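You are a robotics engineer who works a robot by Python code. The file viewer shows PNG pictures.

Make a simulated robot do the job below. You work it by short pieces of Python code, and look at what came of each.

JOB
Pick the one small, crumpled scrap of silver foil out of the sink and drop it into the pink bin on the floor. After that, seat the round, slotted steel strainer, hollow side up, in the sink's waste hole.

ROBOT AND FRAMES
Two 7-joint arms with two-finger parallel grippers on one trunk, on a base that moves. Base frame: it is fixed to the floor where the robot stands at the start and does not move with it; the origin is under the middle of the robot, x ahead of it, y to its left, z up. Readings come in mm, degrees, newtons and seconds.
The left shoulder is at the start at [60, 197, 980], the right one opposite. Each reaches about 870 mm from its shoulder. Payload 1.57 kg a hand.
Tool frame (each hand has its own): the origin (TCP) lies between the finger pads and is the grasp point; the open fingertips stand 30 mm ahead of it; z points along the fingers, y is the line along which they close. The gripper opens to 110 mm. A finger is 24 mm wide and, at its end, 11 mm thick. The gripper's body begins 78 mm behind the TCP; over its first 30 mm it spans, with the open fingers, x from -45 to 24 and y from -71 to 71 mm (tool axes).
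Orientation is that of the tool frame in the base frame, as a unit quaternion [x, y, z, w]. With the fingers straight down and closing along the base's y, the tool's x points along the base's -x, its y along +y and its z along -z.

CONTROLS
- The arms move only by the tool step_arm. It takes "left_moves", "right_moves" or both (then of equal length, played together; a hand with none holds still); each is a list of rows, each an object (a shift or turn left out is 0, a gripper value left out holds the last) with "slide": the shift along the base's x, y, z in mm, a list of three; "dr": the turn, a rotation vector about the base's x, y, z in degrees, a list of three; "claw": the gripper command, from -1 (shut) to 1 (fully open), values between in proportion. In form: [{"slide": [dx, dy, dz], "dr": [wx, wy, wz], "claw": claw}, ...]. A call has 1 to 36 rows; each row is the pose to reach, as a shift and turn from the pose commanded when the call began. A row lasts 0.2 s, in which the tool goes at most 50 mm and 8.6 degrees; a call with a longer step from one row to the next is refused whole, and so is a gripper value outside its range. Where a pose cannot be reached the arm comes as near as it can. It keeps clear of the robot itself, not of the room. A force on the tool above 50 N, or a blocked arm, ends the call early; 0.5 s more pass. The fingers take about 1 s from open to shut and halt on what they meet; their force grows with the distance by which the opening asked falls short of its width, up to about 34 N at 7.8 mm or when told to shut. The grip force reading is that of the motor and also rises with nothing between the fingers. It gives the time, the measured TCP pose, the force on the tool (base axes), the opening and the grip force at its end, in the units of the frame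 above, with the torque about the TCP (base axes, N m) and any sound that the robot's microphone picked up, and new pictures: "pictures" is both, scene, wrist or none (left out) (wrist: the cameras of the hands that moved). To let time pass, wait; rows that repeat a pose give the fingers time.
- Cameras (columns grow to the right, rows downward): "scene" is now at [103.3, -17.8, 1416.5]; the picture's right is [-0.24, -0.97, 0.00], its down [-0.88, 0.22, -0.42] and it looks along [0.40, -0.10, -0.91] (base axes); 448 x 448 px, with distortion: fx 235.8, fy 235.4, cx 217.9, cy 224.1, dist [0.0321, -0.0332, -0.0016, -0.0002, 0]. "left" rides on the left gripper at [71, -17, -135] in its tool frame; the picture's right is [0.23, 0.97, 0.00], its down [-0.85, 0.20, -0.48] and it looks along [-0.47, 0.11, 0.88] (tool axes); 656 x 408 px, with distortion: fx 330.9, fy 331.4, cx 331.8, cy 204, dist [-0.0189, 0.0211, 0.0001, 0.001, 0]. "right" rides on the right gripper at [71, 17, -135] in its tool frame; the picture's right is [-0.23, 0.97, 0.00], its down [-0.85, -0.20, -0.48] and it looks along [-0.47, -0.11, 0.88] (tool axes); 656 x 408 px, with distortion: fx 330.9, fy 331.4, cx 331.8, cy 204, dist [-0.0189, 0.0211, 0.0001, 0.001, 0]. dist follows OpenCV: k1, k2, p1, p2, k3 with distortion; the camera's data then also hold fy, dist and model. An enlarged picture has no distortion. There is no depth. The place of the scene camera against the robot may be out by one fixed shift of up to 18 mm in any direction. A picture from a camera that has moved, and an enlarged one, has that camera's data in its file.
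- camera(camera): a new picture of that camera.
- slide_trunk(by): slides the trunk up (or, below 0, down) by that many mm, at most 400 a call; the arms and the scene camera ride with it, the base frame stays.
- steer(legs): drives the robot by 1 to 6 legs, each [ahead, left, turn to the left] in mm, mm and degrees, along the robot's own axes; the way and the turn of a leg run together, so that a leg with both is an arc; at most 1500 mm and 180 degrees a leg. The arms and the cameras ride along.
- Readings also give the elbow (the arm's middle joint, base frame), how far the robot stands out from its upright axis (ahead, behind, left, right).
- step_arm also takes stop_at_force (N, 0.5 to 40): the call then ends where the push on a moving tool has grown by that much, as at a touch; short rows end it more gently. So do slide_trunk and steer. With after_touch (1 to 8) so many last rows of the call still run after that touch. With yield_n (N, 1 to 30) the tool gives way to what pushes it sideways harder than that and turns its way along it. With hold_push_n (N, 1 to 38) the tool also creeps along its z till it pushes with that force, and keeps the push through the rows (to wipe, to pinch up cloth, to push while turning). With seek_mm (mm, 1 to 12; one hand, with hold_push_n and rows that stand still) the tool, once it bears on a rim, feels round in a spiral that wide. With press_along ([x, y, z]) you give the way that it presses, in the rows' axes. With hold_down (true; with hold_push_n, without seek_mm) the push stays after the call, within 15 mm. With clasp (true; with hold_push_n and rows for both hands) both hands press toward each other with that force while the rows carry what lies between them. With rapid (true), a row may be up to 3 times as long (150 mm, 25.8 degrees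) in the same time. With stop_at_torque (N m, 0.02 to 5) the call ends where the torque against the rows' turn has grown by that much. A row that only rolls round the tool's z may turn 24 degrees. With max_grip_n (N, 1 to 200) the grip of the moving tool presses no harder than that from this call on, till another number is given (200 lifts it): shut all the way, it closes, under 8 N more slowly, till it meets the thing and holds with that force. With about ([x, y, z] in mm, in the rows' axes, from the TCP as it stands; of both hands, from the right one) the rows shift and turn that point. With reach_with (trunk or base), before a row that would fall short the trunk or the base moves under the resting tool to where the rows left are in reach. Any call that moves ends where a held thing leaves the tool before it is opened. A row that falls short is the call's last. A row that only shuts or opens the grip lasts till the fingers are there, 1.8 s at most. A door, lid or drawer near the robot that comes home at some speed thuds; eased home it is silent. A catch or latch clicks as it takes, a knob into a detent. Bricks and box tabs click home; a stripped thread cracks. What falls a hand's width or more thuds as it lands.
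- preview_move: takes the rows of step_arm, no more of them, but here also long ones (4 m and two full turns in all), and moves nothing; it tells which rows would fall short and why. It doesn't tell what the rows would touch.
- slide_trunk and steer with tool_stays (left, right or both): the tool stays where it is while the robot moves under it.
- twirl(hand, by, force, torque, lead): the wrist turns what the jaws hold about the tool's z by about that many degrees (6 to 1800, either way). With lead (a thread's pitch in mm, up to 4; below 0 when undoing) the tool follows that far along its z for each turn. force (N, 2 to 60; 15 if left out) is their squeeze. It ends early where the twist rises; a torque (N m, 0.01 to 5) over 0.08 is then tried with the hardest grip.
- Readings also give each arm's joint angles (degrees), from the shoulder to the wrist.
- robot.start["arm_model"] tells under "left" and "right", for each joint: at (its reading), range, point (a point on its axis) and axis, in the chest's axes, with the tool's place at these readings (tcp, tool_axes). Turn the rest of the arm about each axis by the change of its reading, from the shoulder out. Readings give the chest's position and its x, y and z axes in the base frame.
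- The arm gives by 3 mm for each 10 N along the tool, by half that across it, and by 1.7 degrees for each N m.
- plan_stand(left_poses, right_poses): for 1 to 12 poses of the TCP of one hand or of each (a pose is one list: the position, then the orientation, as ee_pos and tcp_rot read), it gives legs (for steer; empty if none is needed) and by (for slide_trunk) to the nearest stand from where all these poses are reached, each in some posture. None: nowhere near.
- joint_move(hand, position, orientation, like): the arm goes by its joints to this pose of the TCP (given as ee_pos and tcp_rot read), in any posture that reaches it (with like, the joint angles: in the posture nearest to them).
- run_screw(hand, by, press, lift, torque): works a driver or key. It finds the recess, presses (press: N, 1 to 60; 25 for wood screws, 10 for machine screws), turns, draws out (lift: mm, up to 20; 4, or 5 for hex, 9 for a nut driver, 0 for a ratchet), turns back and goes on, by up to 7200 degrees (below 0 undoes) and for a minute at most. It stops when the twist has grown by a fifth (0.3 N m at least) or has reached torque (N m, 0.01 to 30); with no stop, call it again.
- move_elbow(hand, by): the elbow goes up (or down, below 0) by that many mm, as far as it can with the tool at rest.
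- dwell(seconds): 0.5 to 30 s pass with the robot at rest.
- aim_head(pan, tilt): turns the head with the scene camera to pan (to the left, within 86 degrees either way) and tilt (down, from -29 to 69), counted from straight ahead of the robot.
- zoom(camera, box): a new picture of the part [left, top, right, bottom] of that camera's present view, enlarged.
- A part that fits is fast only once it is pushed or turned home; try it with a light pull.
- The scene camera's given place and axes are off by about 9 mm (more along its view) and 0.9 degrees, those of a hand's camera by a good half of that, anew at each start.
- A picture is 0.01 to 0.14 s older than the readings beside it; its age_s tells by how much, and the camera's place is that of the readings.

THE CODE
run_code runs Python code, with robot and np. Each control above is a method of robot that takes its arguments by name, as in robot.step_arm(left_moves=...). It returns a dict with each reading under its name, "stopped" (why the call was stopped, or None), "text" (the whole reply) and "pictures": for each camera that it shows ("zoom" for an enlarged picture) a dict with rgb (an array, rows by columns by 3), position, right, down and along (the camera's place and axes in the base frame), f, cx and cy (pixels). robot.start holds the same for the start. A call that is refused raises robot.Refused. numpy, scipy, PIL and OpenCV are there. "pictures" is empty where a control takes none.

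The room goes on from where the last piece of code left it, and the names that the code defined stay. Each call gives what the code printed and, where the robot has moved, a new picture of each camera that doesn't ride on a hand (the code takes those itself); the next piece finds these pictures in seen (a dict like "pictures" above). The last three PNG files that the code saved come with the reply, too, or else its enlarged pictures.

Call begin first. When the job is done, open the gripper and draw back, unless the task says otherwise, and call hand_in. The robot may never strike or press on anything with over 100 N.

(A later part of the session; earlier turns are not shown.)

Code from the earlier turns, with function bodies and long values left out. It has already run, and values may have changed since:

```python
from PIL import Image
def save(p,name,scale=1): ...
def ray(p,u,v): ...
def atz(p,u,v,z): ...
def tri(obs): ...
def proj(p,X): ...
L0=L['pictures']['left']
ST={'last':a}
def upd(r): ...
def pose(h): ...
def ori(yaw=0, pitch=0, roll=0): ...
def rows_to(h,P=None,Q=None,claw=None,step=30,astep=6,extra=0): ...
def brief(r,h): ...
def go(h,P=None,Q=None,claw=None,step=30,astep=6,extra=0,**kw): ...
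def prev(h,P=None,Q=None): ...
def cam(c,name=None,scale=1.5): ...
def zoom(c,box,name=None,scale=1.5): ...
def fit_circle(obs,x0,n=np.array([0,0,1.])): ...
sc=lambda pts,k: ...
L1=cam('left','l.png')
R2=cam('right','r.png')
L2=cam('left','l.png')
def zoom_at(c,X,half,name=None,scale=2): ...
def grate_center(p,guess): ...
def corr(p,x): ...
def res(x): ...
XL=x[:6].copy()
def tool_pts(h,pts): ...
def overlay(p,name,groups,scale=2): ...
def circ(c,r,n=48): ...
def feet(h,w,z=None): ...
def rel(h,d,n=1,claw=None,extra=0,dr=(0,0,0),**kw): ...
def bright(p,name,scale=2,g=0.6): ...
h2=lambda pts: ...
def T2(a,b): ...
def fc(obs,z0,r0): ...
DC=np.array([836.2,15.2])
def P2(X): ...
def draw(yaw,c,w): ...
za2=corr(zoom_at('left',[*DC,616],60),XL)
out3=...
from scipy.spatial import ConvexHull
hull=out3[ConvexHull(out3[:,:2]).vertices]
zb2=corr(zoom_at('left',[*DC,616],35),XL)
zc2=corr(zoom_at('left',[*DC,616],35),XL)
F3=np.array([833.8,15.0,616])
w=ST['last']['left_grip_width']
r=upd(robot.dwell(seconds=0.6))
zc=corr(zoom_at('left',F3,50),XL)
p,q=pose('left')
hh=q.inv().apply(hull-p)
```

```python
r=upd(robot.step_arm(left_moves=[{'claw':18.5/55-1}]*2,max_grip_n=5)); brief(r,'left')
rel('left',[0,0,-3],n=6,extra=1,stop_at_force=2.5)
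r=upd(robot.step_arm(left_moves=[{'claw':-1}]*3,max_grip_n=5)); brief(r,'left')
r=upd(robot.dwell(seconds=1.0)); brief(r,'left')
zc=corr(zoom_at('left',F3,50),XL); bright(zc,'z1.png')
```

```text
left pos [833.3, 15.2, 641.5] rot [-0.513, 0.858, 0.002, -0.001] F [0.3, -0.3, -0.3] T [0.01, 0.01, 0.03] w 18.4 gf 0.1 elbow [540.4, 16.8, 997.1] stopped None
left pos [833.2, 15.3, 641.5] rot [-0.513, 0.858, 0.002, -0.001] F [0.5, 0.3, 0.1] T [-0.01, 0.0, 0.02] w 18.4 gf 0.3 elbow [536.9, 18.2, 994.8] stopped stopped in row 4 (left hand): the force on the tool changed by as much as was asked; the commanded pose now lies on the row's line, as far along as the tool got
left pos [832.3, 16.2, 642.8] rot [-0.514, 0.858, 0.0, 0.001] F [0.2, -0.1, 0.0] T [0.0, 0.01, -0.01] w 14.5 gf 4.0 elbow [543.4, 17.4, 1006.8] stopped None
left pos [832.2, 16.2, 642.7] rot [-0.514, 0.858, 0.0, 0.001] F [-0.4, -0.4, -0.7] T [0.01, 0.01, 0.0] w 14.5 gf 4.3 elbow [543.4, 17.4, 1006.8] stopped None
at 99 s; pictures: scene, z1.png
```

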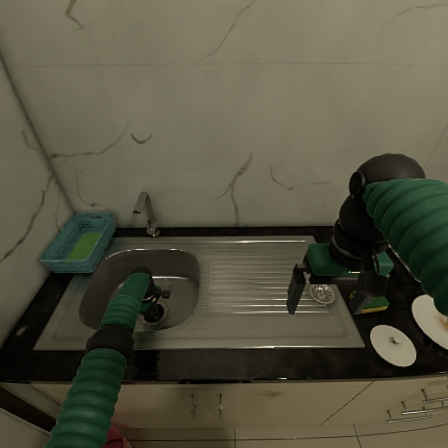

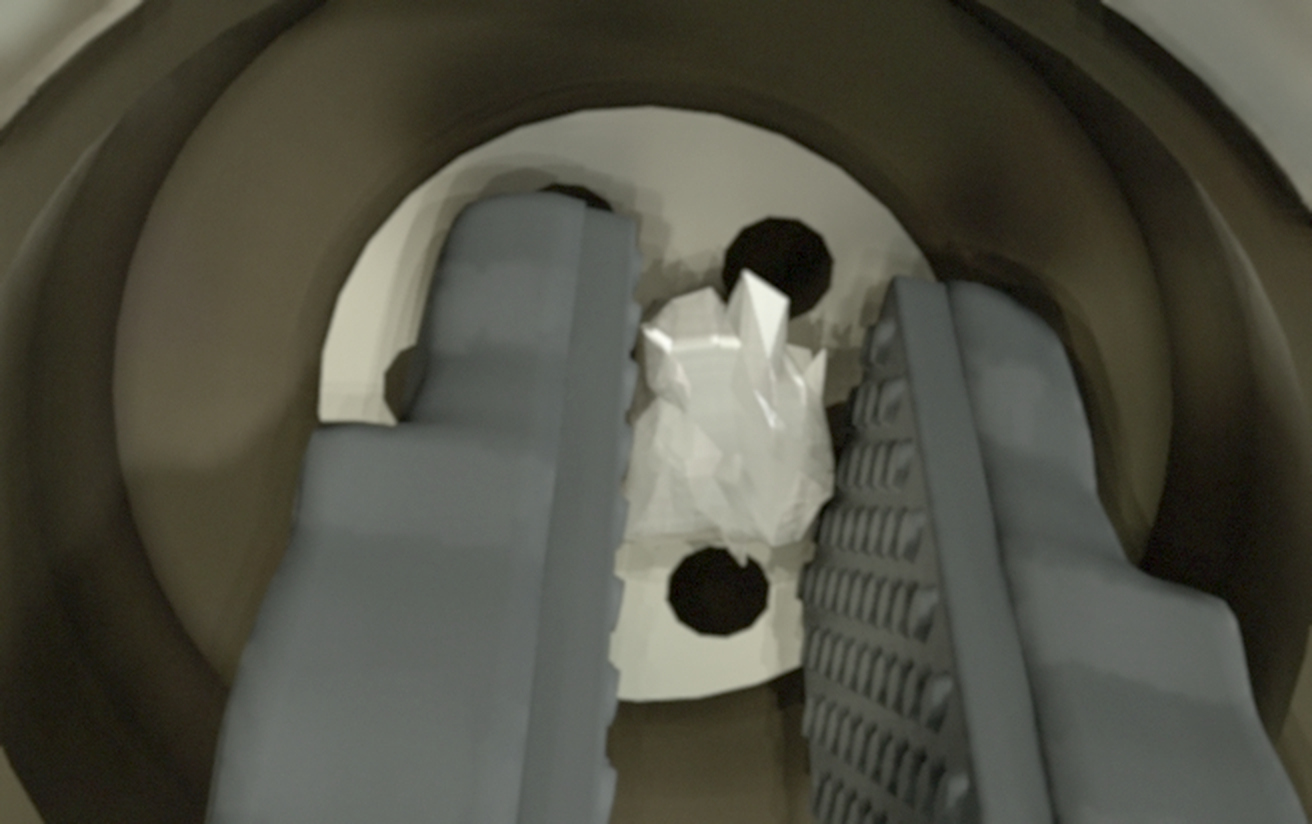

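```python
BOX=[336-56,166-35,336+56,166+35]
t0=zoom('left',BOX)
r=rel('left',[0,0,12],n=8,extra=1)
t1=zoom('left',BOX)
r=upd(robot.dwell(seconds=6)); brief(r,'left')
t2=zoom('left',BOX)
g=lambda p:(255*(p['rgb']/255.)**0.7).astype(np.uint8)
Image.fromarray(np.vstack([g(t0),g(t1),g(t2)])).save('m.png')
```

```text
left pos [831.6, 16.5, 654.0] rot [-0.514, 0.858, 0.0, 0.001] F [1.0, 0.4, 0.3] T [0.01, 0.02, 0.01] w 15.2 gf 0.2 elbow [540.8, 14.4, 1024.7] stopped None
left pos [831.7, 16.7, 654.0] rot [-0.514, 0.858, 0.0, 0.001] F [0.6, -0.1, -1.0] T [0.01, -0.04, 0.0] w 14.5 gf 4.2 elbow [543.9, 13.4, 1024.5] stopped None
at 107 s; pictures: scene, m.png
```

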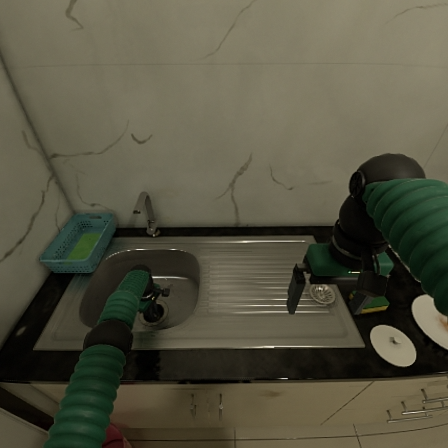

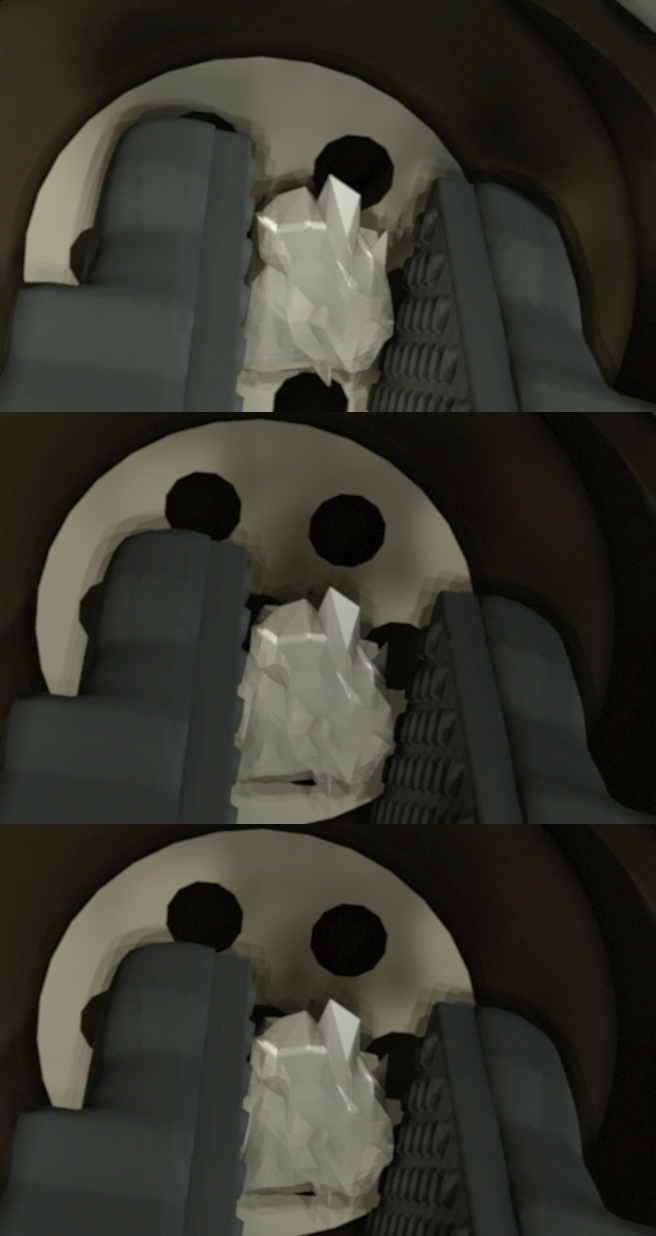

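```python
def gs(r,t=''): print(t,r['time_s'],'z',r['left_ee_pos'][2],'w',r['left_grip_width'],'gf',r['left_grip_force'],r['stopped'])
r=upd(robot.step_arm(left_moves=[{'slide':[0,0,-1.25*i]} for i in range(1,9)])); gs(r,'down')
r=upd(robot.dwell(seconds=0.5)); gs(r,'dwell')
r=upd(robot.step_arm(left_moves=[{'claw':-1}],max_grip_n=13)); gs(r,'13N')
for i in range(3):
    r=upd(robot.dwell(seconds=0.5)); gs(r,'dwell')
t3=zoom('left',BOX)
Image.fromarray(np.vstack([g(t2),g(t3)])).save('m.png')
```

```text
down 108.9 z 645.7 w 14.5 gf 4.0 None
dwell 109.4 z 645.5 w 14.5 gf 3.8 None
13N 109.9 z 644.7 w 14.2 gf 12.5 None
dwell 110.4 z 644.6 w 14.2 gf 12.3 None
dwell 110.9 z 644.6 w 14.2 gf 12.0 None
dwell 111.4 z 644.6 w 14.2 gf 12.1 None
at 111 s; pictures: scene, m.png
```

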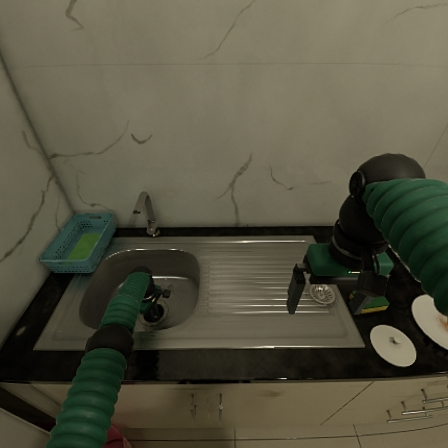

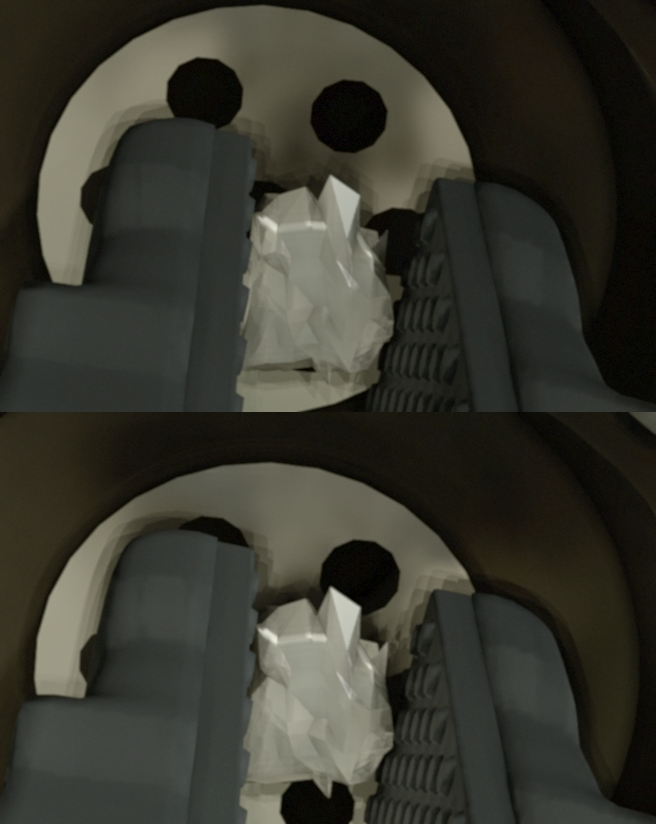

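```python
for dz in (6,-4,8,-4,10):
    r=upd(robot.step_arm(left_moves=[{'slide':[0,0,dz*i/4]} for i in range(1,5)])); gs(r,str(dz))
    if r['stopped']: break
t4=zoom('left',BOX)
if not r['stopped']:
    r=upd(robot.step_arm(left_moves=[{'slide':[0,0,5*i]} for i in range(1,9)])); gs(r,'up')
    r=upd(robot.dwell(seconds=3)); gs(r,'dwell')
t5=zoom('left',BOX)
Image.fromarray(np.vstack([g(t3),g(t4),g(t5)])).save('m.png')
```

```text
6 112.5 z 652.3 w 14.2 gf 12.3 None
-4 113.6 z 647.3 w 14.2 gf 11.5 None
8 114.7 z 654.6 w 14.2 gf 12.2 None
-4 115.8 z 650.1 w 14.2 gf 12.2 None
10 117.0 z 661.7 w 14.2 gf 12.3 None
up 119.0 z 701.9 w 14.2 gf 11.7 None
dwell 122.0 z 701.7 w 14.2 gf 11.8 None
at 122 s; pictures: scene, m.png
```

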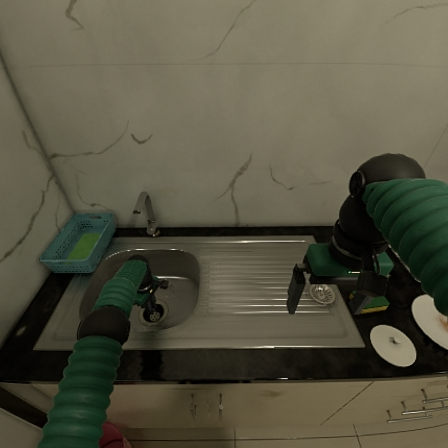

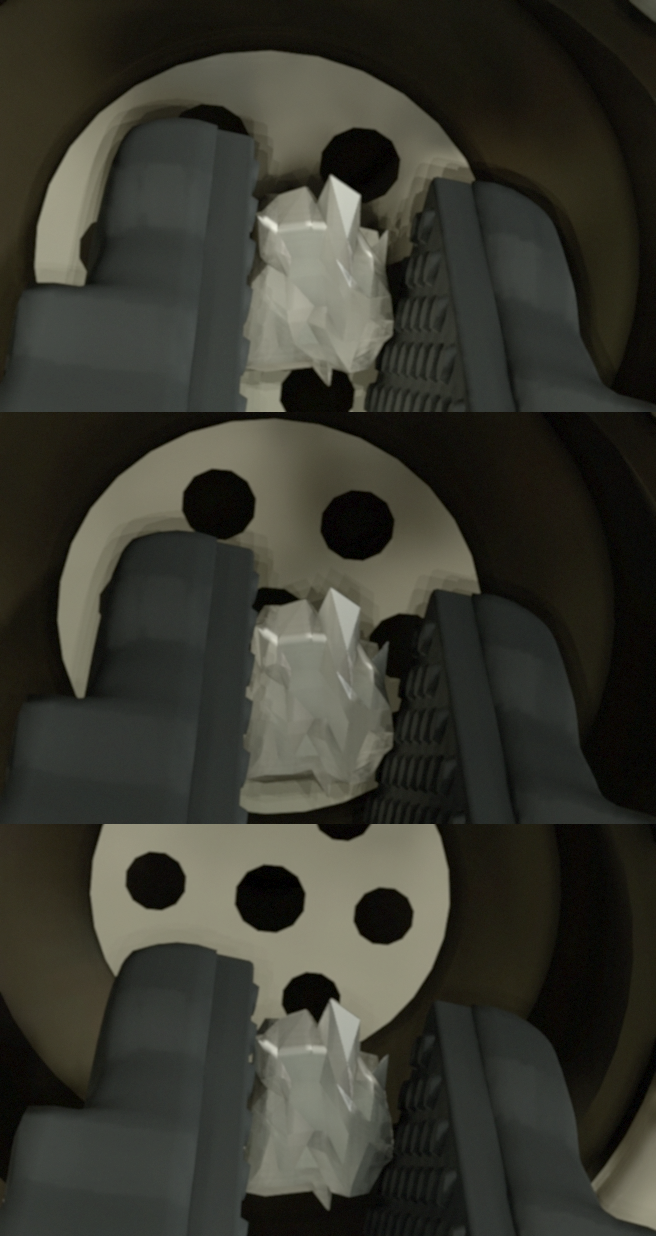

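```python
r=go('left',[815,15,800],ori(40),step=15,astep=4)
if not r['stopped']: r=go('left',[790,20,950],ori(-7),step=18,astep=5)
if not r['stopped']:
    prev('left',[420,210,950],ori(0))
    r=go('left',[600,110,950],ori(-7),step=22)
L5=corr(cam('left','l.png'),XL)
```

```text
left pos [815.6, 14.9, 798.6] rot [-0.344, 0.939, 0.001, 0.0] F [-0.5, -0.2, -0.7] T [0.0, -0.02, 0.0] w 14.2 gf 11.4 elbow [528.0, 10.8, 1169.9] stopped None
left pos [789.1, 21.6, 950.9] rot [0.062, 0.998, -0.004, -0.001] F [-0.1, -0.1, 0.5] T [0.0, 0.01, 0.0] w 14.2 gf 11.2 elbow [482.4, 29.3, 1254.4] stopped None
every row is in reach
left pos [601.7, 111.2, 951.0] rot [0.061, 0.998, 0.001, -0.002] F [-0.4, 0.0, 0.8] T [-0.01, 0.02, 0.0] w 14.2 gf 12.0 elbow [340.9, 51.4, 1356.2] stopped None
at 130 s; pictures: scene, l.png
```

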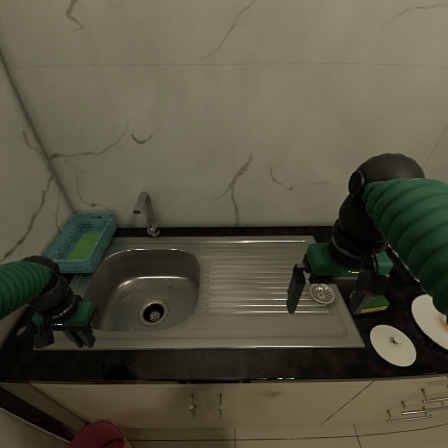

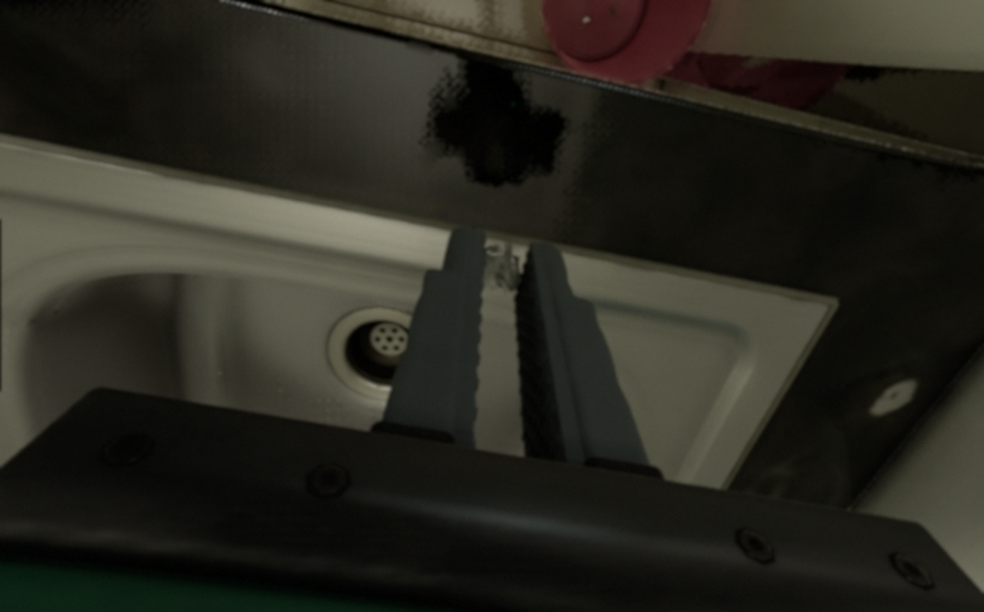

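```python
r=go('left',[440,235,950],ori(-7),step=22)
L6=corr(cam('left','l.png'),XL)
print(r['left_joint angles'], r['stands out'])
```

```text
left pos [439.8, 233.9, 947.9] rot [0.061, 0.998, -0.001, 0.0] F [-0.2, 0.0, -0.5] T [0.0, 0.0, -0.01] w 14.2 gf 12.0 elbow [255.9, 52.9, 1371.8] stopped None
[36.6, -0.9, -15.1, 132.3, -0.1, 48.5, -51.8] [438.0, 328.0, 479.0, 290.0]
at 132 s; pictures: scene, l.png
```

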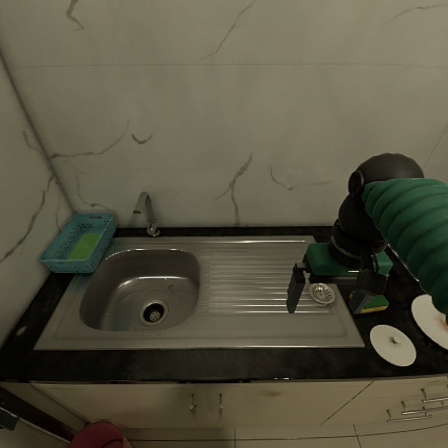

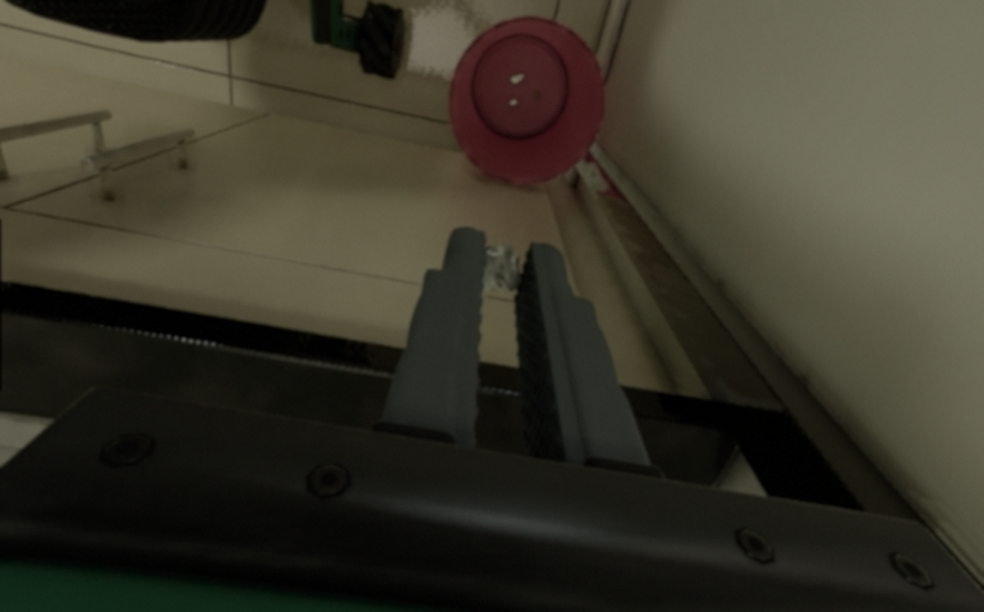

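```python
L0c=corr(L0,XL)
obs=[(L0c,sc([(570,20),(500,95),(570,168),(638,92),(520,42),(620,145)],1.5)),(L6,sc([(530,17),(450,100),(527,184),(605,100),(472,42),(583,160)],1.5)),(L5,sc([(543,12),(570,66),(630,82),(690,47)],1.5))]
B,e=fit_circle(obs,[440,278,300,110]); print(B,e)
print('counter edge',atz(L6,200/1.5,342/1.5,835),atz(L6,500/1.5,392/1.5,835),atz(L5,620/1.5,88/1.5,835))
print('corner',tri([(L5,837/1.5,299/1.5),(corr(L2,XL),753/1.5,138/1.5),(corr(L1,XL),905/1.5,187/1.5)]))
prev('left',[B[0]-10,B[1]-15,350],ori(-7))
r=go('left',[B[0]-12,B[1]-25,650],ori(-7),step=22)
L7=corr(cam('left','l.png'),XL)
print(r['left_joint angles'], r['stands out'])
```

```text
[460.39 277.2  287.15 116.78] [-0.2 -0.3 -0.8 -0.4  3.5  4.9 -1.9 -2.5 -0.2 -1.3 -0.6  2.6  2.2  0.8
 -4.  -1.9]
counter edge [541.93  69.98 835.  ] [559.67 246.81 835.  ] [545.72 160.13 835.  ]
corner (array([635.52, 297.43, 842.96]), [0.2, 0.6, 0.4])
every row is in reach
left pos [448.9, 251.1, 648.5] rot [0.061, 0.998, -0.001, 0.0] F [0.4, 0.2, -0.1] T [0.02, 0.0, 0.0] w 14.2 gf 12.3 elbow [422.9, 230.4, 1202.2] stopped None
[53.5, 56.2, 0.7, 125.3, 14.6, -1.7, -68.0] [437.0, 328.0, 511.0, 290.0]
at 136 s; pictures: scene, l.png
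```

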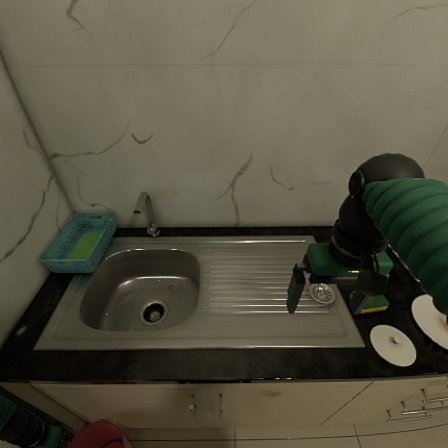

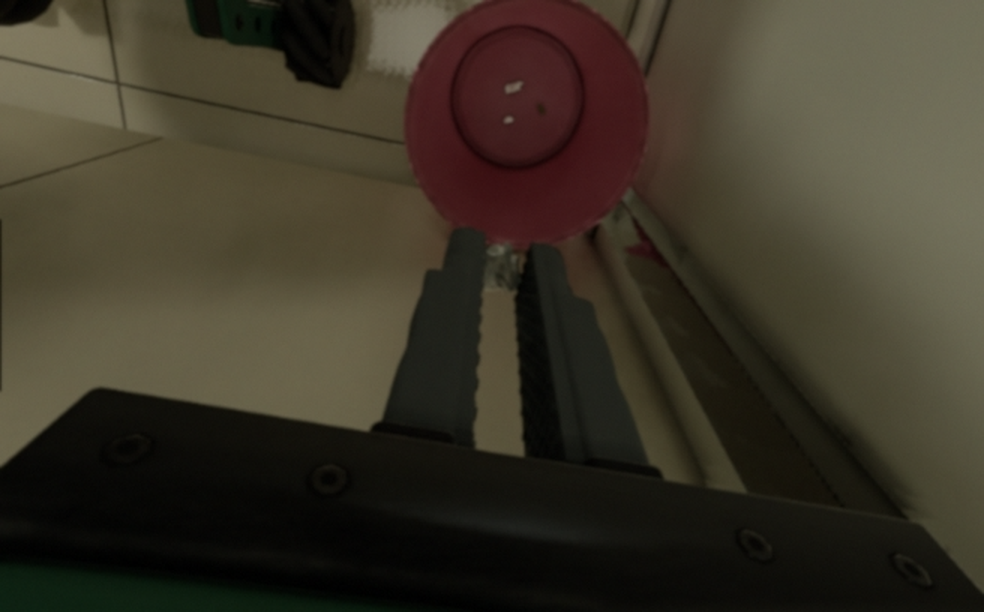

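```python
r=go('left',[448,258,500],ori(-7),step=18); print(r['left_joint angles'], r['stands out'])
if not r['stopped']:
    r=go('left',[450,265,335],ori(-7),step=15,stop_at_force=10); print(r['left_joint angles'], r['stands out'])
L8=corr(cam('left'),XL)
p,q=pose('left')
overlay(L8,'l.png',[(circ(B[:3],B[3]),(255,255,0)),([[p[0],p[1],10]],(0,255,0))],1.5)
zb0=zoom_at('left',[460,277,10],70,'z1.png')
```

```text
left pos [446.2, 258.7, 500.5] rot [0.061, 0.998, 0.002, 0.0] F [0.5, -0.2, 0.5] T [0.03, -0.02, -0.02] w 14.2 gf 12.1 elbow [442.2, 265.1, 1059.8] stopped None
[55.2, 84.1, 1.4, 103.1, 11.6, -7.6, -66.7] [437.0, 328.0, 533.0, 290.0]
left pos [451.7, 265.4, 338.2] rot [0.062, 0.998, 0.001, 0.0] F [0.0, -0.3, 0.2] T [-0.03, 0.01, 0.0] w 14.2 gf 12.2 elbow [414.0, 222.2, 888.6] stopped None
[53.1, 116.6, -0.9, 59.7, 10.8, 3.5, -63.7] [437.0, 328.0, 511.0, 290.0]
at 145 s; pictures: scene, l.png, z1.png
```

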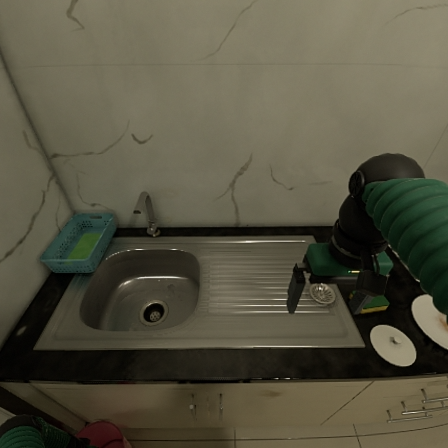

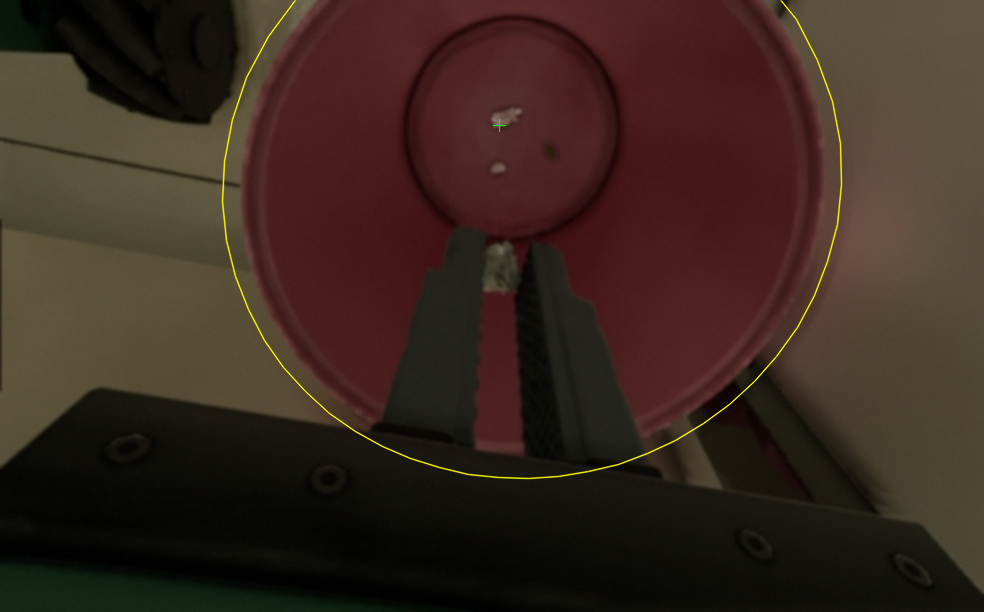

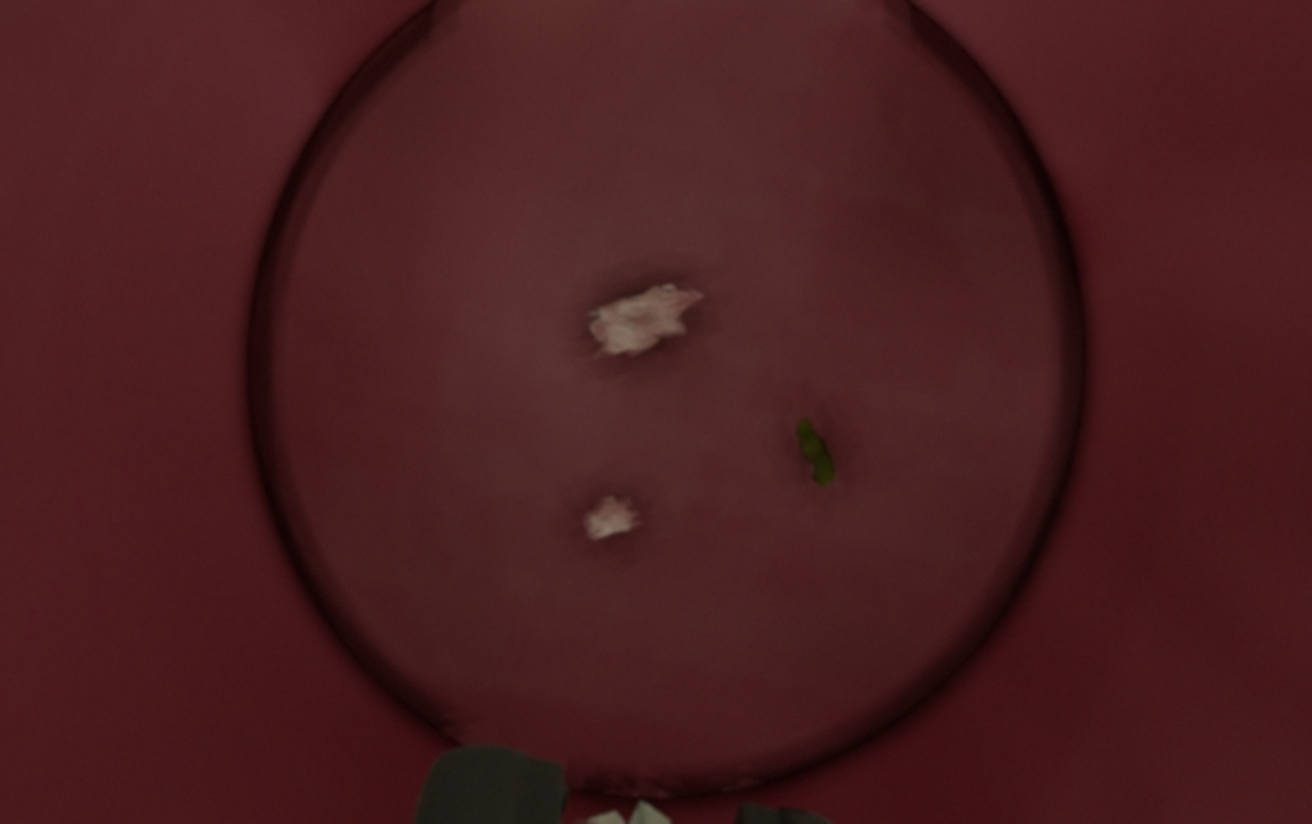

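```python
r=go('left',[448,274,300],ori(-7),step=10,stop_at_force=8)
r=upd(robot.step_arm(left_moves=[{'claw':-0.2}]*2,max_grip_n=200)); brief(r,'left')
r=upd(robot.dwell(seconds=1.5)); brief(r,'left')
L9=cam('left','l.png')
zb1=zoom_at('left',[460,277,10],80,'z1.png')
```

```text
left pos [447.0, 271.8, 297.3] rot [0.061, 0.998, -0.001, 0.002] F [-0.4, -0.5, -0.3] T [0.0, -0.02, 0.01] w 14.2 gf 12.0 elbow [381.5, 193.0, 834.6] stopped None
left pos [449.0, 271.3, 297.0] rot [0.061, 0.998, -0.002, 0.001] F [-1.2, 0.1, -0.4] T [-0.01, 0.0, 0.0] w 43.9 gf 0.0 elbow [380.9, 190.6, 836.6] stopped None
left pos [449.0, 271.7, 297.4] rot [0.061, 0.998, -0.002, 0.001] F [0.4, -0.1, -0.2] T [-0.02, -0.01, 0.02] w 43.9 gf 0.1 elbow [379.3, 191.8, 835.1] stopped None
at 150 s; pictures: scene, l.png, z1.png
```

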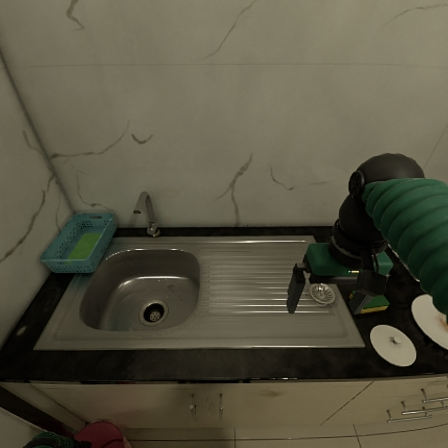

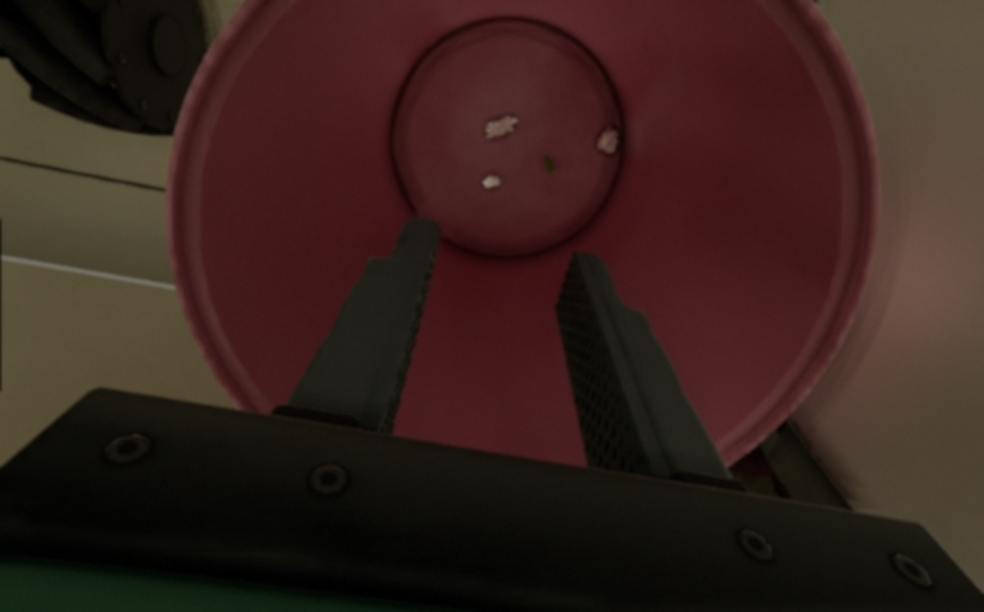

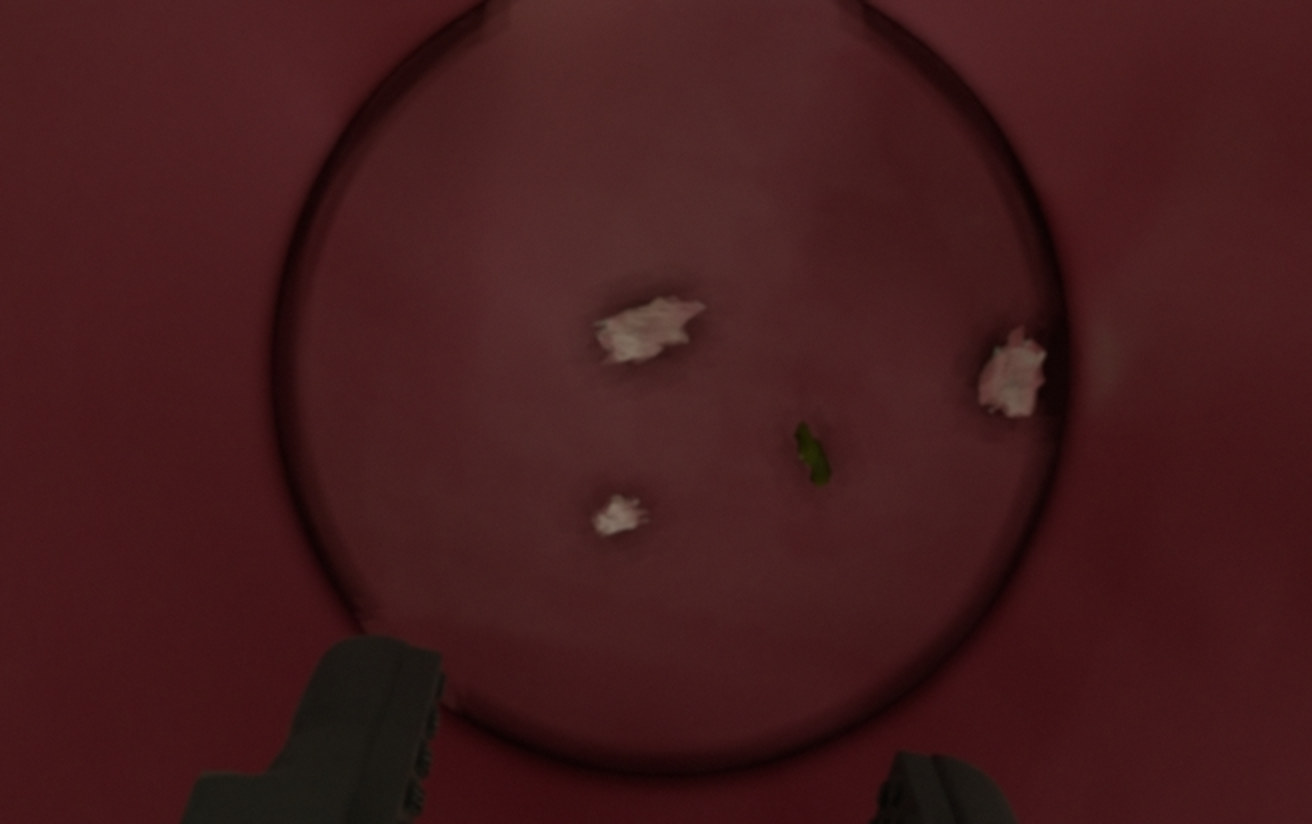

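```python
r=go('left',[446,258,500],ori(-7),step=20)
if not r['stopped']: r=go('left',[446,245,700],ori(-7),step=22)
if not r['stopped']: r=go('left',[440,235,960],ori(-7),step=25)
if not r['stopped']: r=go('left',[580,40,1060],ori(-7),step=30)
print(r['left_joint angles'])
print(atz(R2,413/1.5,371/1.5,860))
go('right',[640,-560,1020],ori(-7),step=25,extra=1)
R3=cam('right','r.png')
zr1=zoom_at('right',atz(R2,413/1.5,371/1.5,860),60,'z1.png')
```

```text
left pos [442.3, 256.0, 500.2] rot [0.061, 0.998, -0.001, 0.002] F [0.6, 0.1, 0.3] T [0.02, -0.01, -0.01] w 43.9 gf 0.1 elbow [435.5, 269.7, 1058.4] stopped None
left pos [447.1, 248.3, 698.9] rot [0.061, 0.998, 0.001, -0.002] F [0.8, -0.2, -0.6] T [-0.01, -0.03, -0.02] w 43.9 gf 0.0 elbow [410.8, 208.9, 1254.1] stopped None
left pos [440.1, 233.5, 962.7] rot [0.06, 0.998, 0.001, -0.002] F [-0.6, 1.0, 0.5] T [-0.02, 0.0, -0.01] w 43.9 gf 0.1 elbow [248.3, 51.6, 1371.2] stopped None
left pos [579.1, 42.4, 1058.0] rot [0.06, 0.998, -0.002, 0.001] F [-0.1, 0.6, -0.2] T [0.03, 0.03, -0.01] w 43.9 gf 0.0 elbow [272.6, 33.4, 1371.4] stopped None
[14.4, 0.7, 5.7, 108.4, 0.0, 70.7, -8.8]
[ 710.38 -586.05  860.  ]
right pos [643.1, -559.3, 1018.6] rot [0.059, 0.998, 0.001, 0.002] F [0.0, -0.6, -0.4] T [0.01, -0.01, -0.04] w 109.9 gf 0.0 elbow [364.0, -422.2, 1311.9] stopped None
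at 164 s; pictures: scene, r.png, z1.png
```

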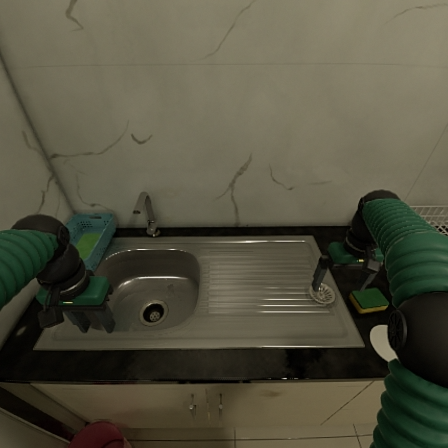

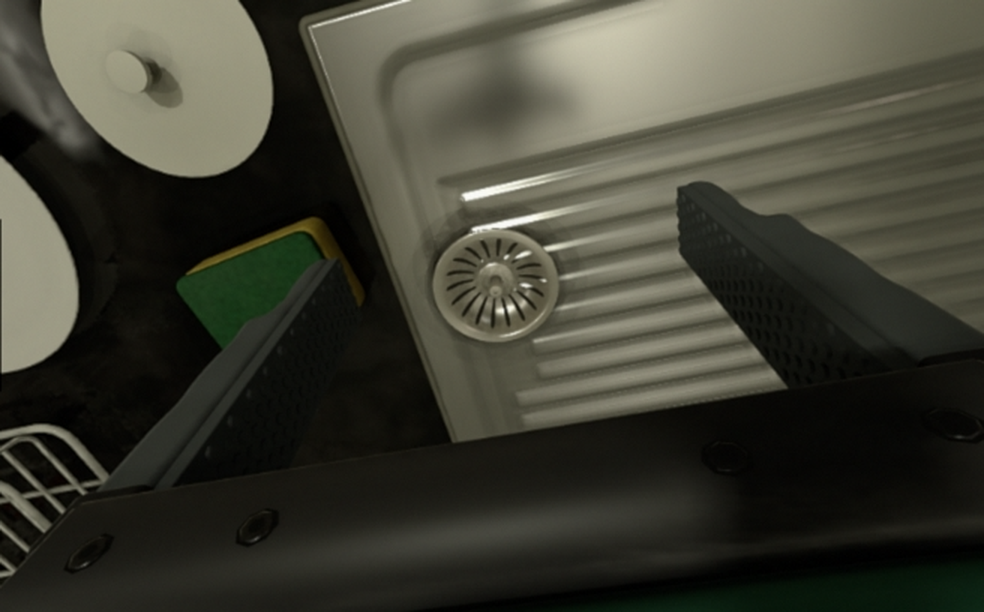

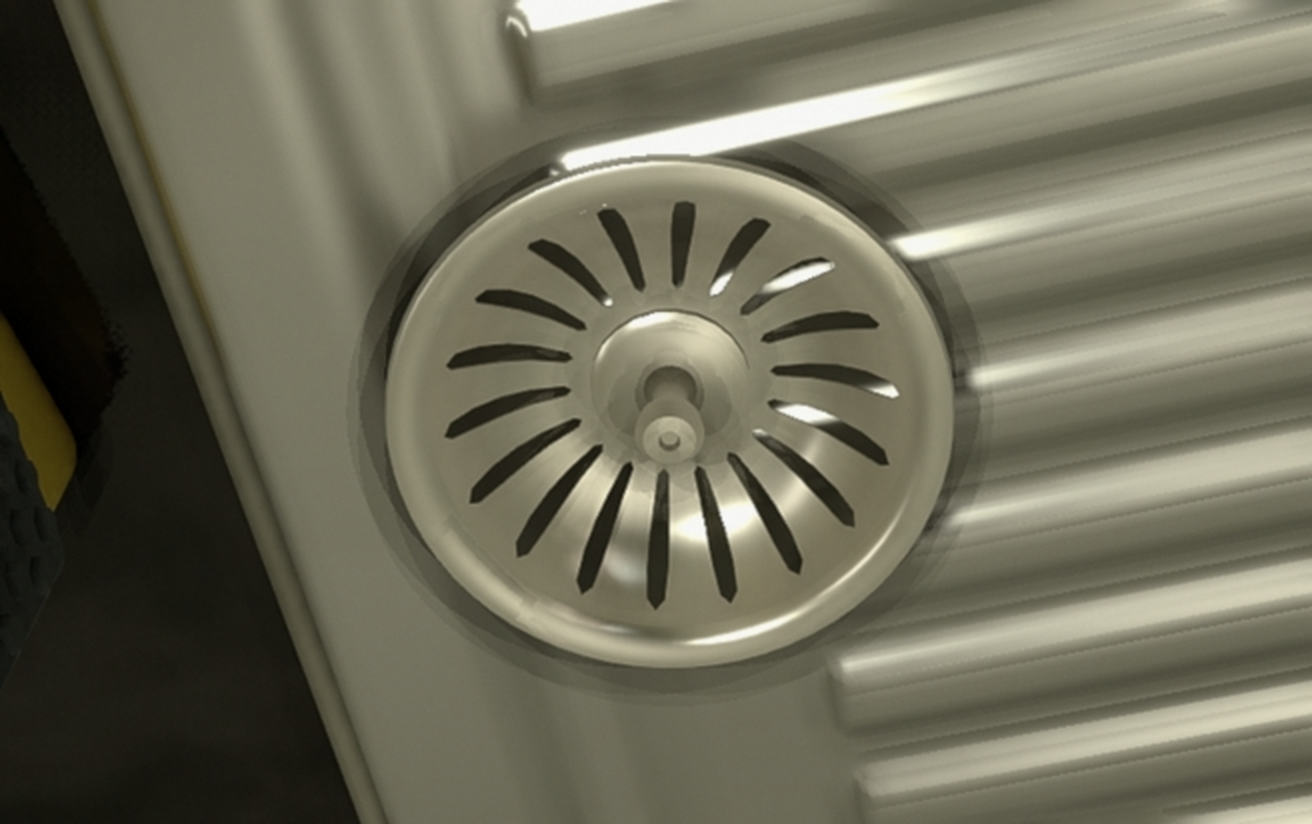

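```python
SG=np.array([712,-587,858.])
go('right',[580,-545,945],ori(-7,30),step=20,extra=1)
R4=cam('right','r.png')
zr2=zoom_at('right',SG,55,'z1.png')
```

```text
right pos [579.5, -546.6, 947.1] rot [0.06, 0.965, -0.018, 0.256] F [-0.3, -0.2, -0.1] T [0.01, 0.02, -0.03] w 109.9 gf 0.0 elbow [254.5, -403.9, 1363.4] stopped None
at 166 s; pictures: scene, r.png, z1.png
```

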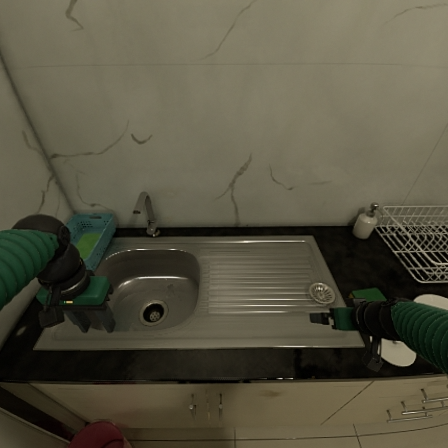

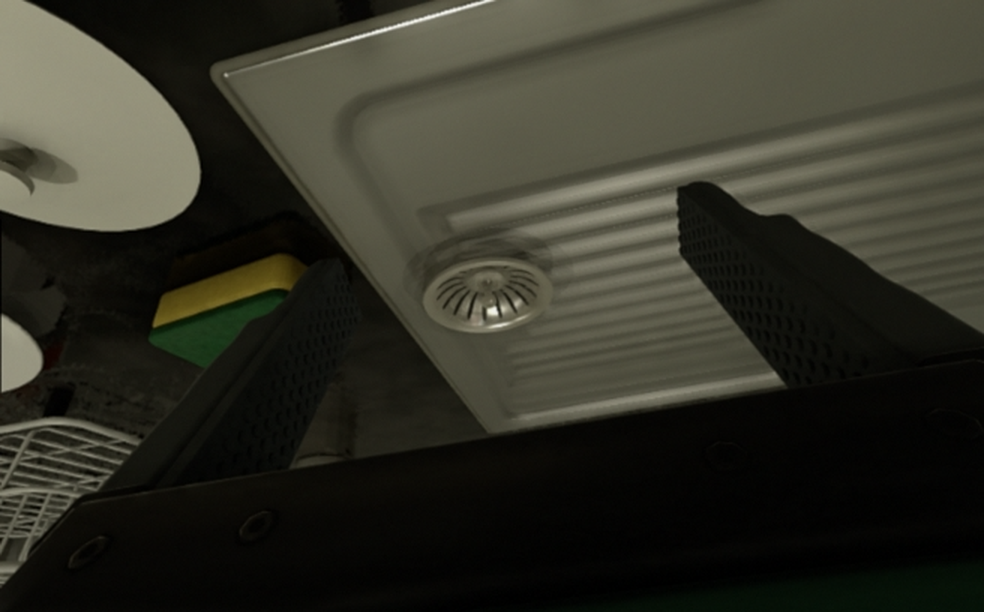

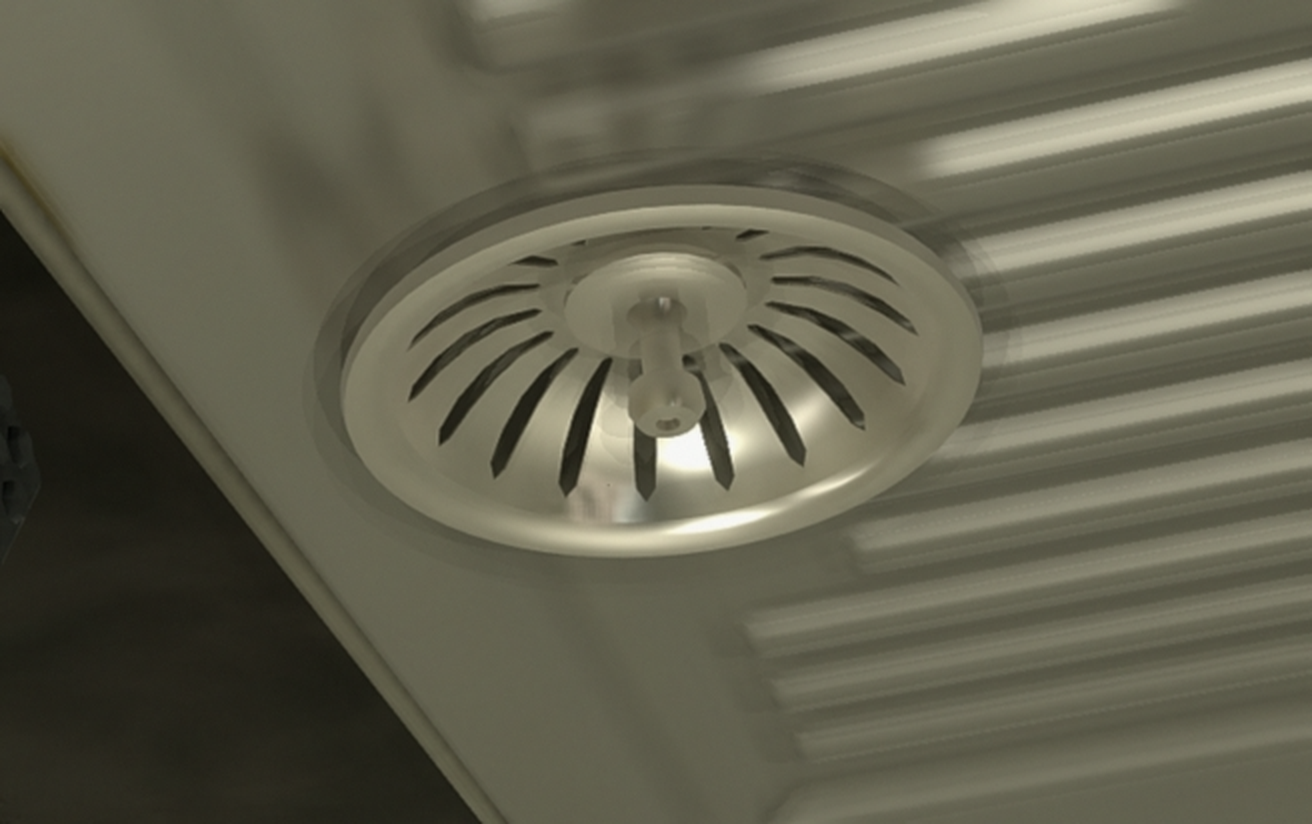

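```python
def TT(pa,pb,a,b):
    (u1,v1),(u2,v2)=h2([a,b]); return tri([(pa,u1,v1),(pb,u2,v2)])
top=TT(zr1,zr2,(669,440),(668,422)); print('post top',top)
print('post foot',TT(zr1,zr2,(670,388),(657,313)))
print('hub',TT(zr1,zr2,(670,378),(656,300)))
x,e=fit_circle([(zr1,h2([(665,158),(386,412),(670,667),(955,412),(470,228),(870,228),(470,600),(870,598)])),(zr2,h2([(342,395),(620,558),(983,340),(430,517),(860,500),(690,205),(480,250)]))],[712,-587,858,40]); print('rim',x,e)
d=np.linalg.norm(top[0]-zr1['position']); print('head dia',(705-635)/2*d/zr1['f'],'stem',(692-648)/2*d/zr1['f'],'hub',(748-594)/2*d/zr1['f'])
go('right',[540,-480,1060],ori(-7,10),step=25)
go('right',[490,-420,1130],ori(-7,0),step=25)
r=upd(robot.steer(legs=[[0,-330,0]])); print(r['text'])
```

```text
post top (array([ 716.43, -587.32,  856.76]), [0.2, 0.2])
post foot (array([ 716.38, -587.1 ,  839.24]), [0.1, 0.1])
hub (array([ 715.4 , -586.75,  837.81]), [0.1, 0.1])
rim [ 716.51 -587.19  853.02   42.52] [ 0.1 -0.3 -0.2  0.3  0.3  0.6  0.6  0.6  0.3 -0.  -0.2 -0.4 -0.8 -1.
 -0.1]
head dia 10.38972756445314 stem 6.53068589765626 hub 22.85740064179691
right pos [541.3, -477.6, 1060.8] rot [0.063, 0.994, -0.004, 0.088] F [-0.8, 0.1, -0.3] T [0.01, 0.03, -0.01] w 109.9 gf 0.0 elbow [212.1, -366.5, 1372.6] stopped None
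right pos [489.1, -422.3, 1126.5] rot [0.063, 0.998, -0.003, 0.0] F [-0.6, -0.3, -0.7] T [0.01, 0.0, 0.01] w 109.9 gf 0.1 elbow [181.9, -357.0, 1373.3] stopped None
time_s: 172.2
left_ee_pos: [539.9, -278.3, 1058.9]
left_tcp_rot: [0.057, 0.998, 0.001, 0.0]
left_ft_force: [-0.8, 0.1, 0.0]
left_wrist_torque: [0.04, -0.02, 0.0]
left_grip_width: 43.9
left_grip_force: 0.0
left_joint angles: [14.4, 0.8, 5.7, 108.5, 0.0, 70.6, -8.8]
left_elbow: [236.2, -288.5, 1371.5]
right_ee_pos: [453.4, -741.0, 1126.0]
right_tcp_rot: [0.056, 0.998, 0.002, 0.002]
right_ft_force: [-0.3, -0.3, -0.2]
right_wrist_torque: [-0.01, 0.0, 0.02]
right_grip_width: 109.9
right_grip_force: 0.0
right_joint angles: [8.9, -7.5, 3.8, 104.4, 0.5, 83.0, -5.3]
right_elbow: [145.4, -678.2, 1371.6]
trunk travel left (down, up): [-556.0, 434.0]
robot x, y, heading: [115.4, -479.3, -6.6]
stands out: [446.0, 327.0, 302.0, 308.0]
chest position: [113.7, -480.1, 1059.9]
chest axes: [[0.9937, -0.1117, -0.0013], [0.1117, 0.9937, 0.0026], [0.001, -0.0027, 1.0]]
head pan, tilt: [0.0, 40.0]
at 172 s; pictures: scene
```

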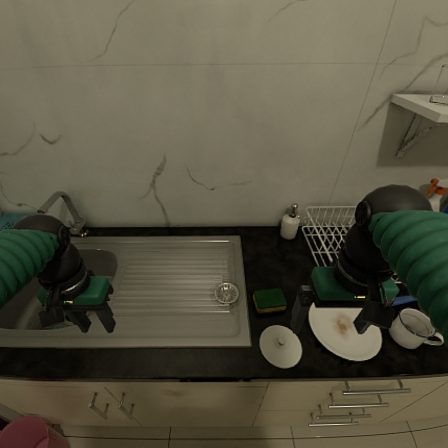

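```python
SG=np.array([716,-587,856.])
prev('left',[716,-587,870],ori(-25))
go('left',[680,-540,1000],ori(-25),step=25,claw=-0.1)
go('left',[690,-575,945],ori(-25),step=15,extra=2)
za3=corr(zoom_at('left',SG,65),XL); overlay(za3,'z1.png',[([SG],(255,0,0))])
go('left',[705,-600,935],ori(45),step=15,astep=7,extra=2)
zb3=corr(zoom_at('left',SG,65),XL); overlay(zb3,'z2.png',[([SG],(255,0,0))])
go('left',[712,-565,935],ori(-85),step=15,astep=7,extra=2)
zc3=corr(zoom_at('left',SG,65),XL); overlay(zc3,'z3.png',[([SG],(255,0,0))])
```

```text
every row is in reach
left pos [678.7, -537.3, 1000.2] rot [0.215, 0.977, -0.001, 0.0] F [0.6, -1.4, -0.1] T [-0.02, 0.0, 0.0] w 50.0 gf 0.2 elbow [413.2, -373.3, 1267.6] stopped None
left pos [692.6, -573.9, 942.9] rot [0.218, 0.976, -0.001, 0.002] F [1.0, 0.7, 1.1] T [0.0, 0.02, -0.07] w 50.0 gf 0.1 elbow [434.4, -399.7, 1231.4] stopped None
left pos [703.0, -602.1, 935.4] rot [-0.384, 0.923, 0.004, -0.001] F [-0.5, 0.0, -0.5] T [0.0, 0.0, 0.01] w 50.0 gf 0.0 elbow [437.5, -437.8, 1188.1] stopped None
left pos [714.1, -562.3, 933.8] rot [0.676, 0.737, -0.001, -0.005] F [0.8, 0.1, 0.7] T [-0.04, -0.01, 0.0] w 50.0 gf 0.1 elbow [453.7, -393.4, 1202.4] stopped None
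at 185 s; pictures: scene, z1.png, z2.png, z3.png
```

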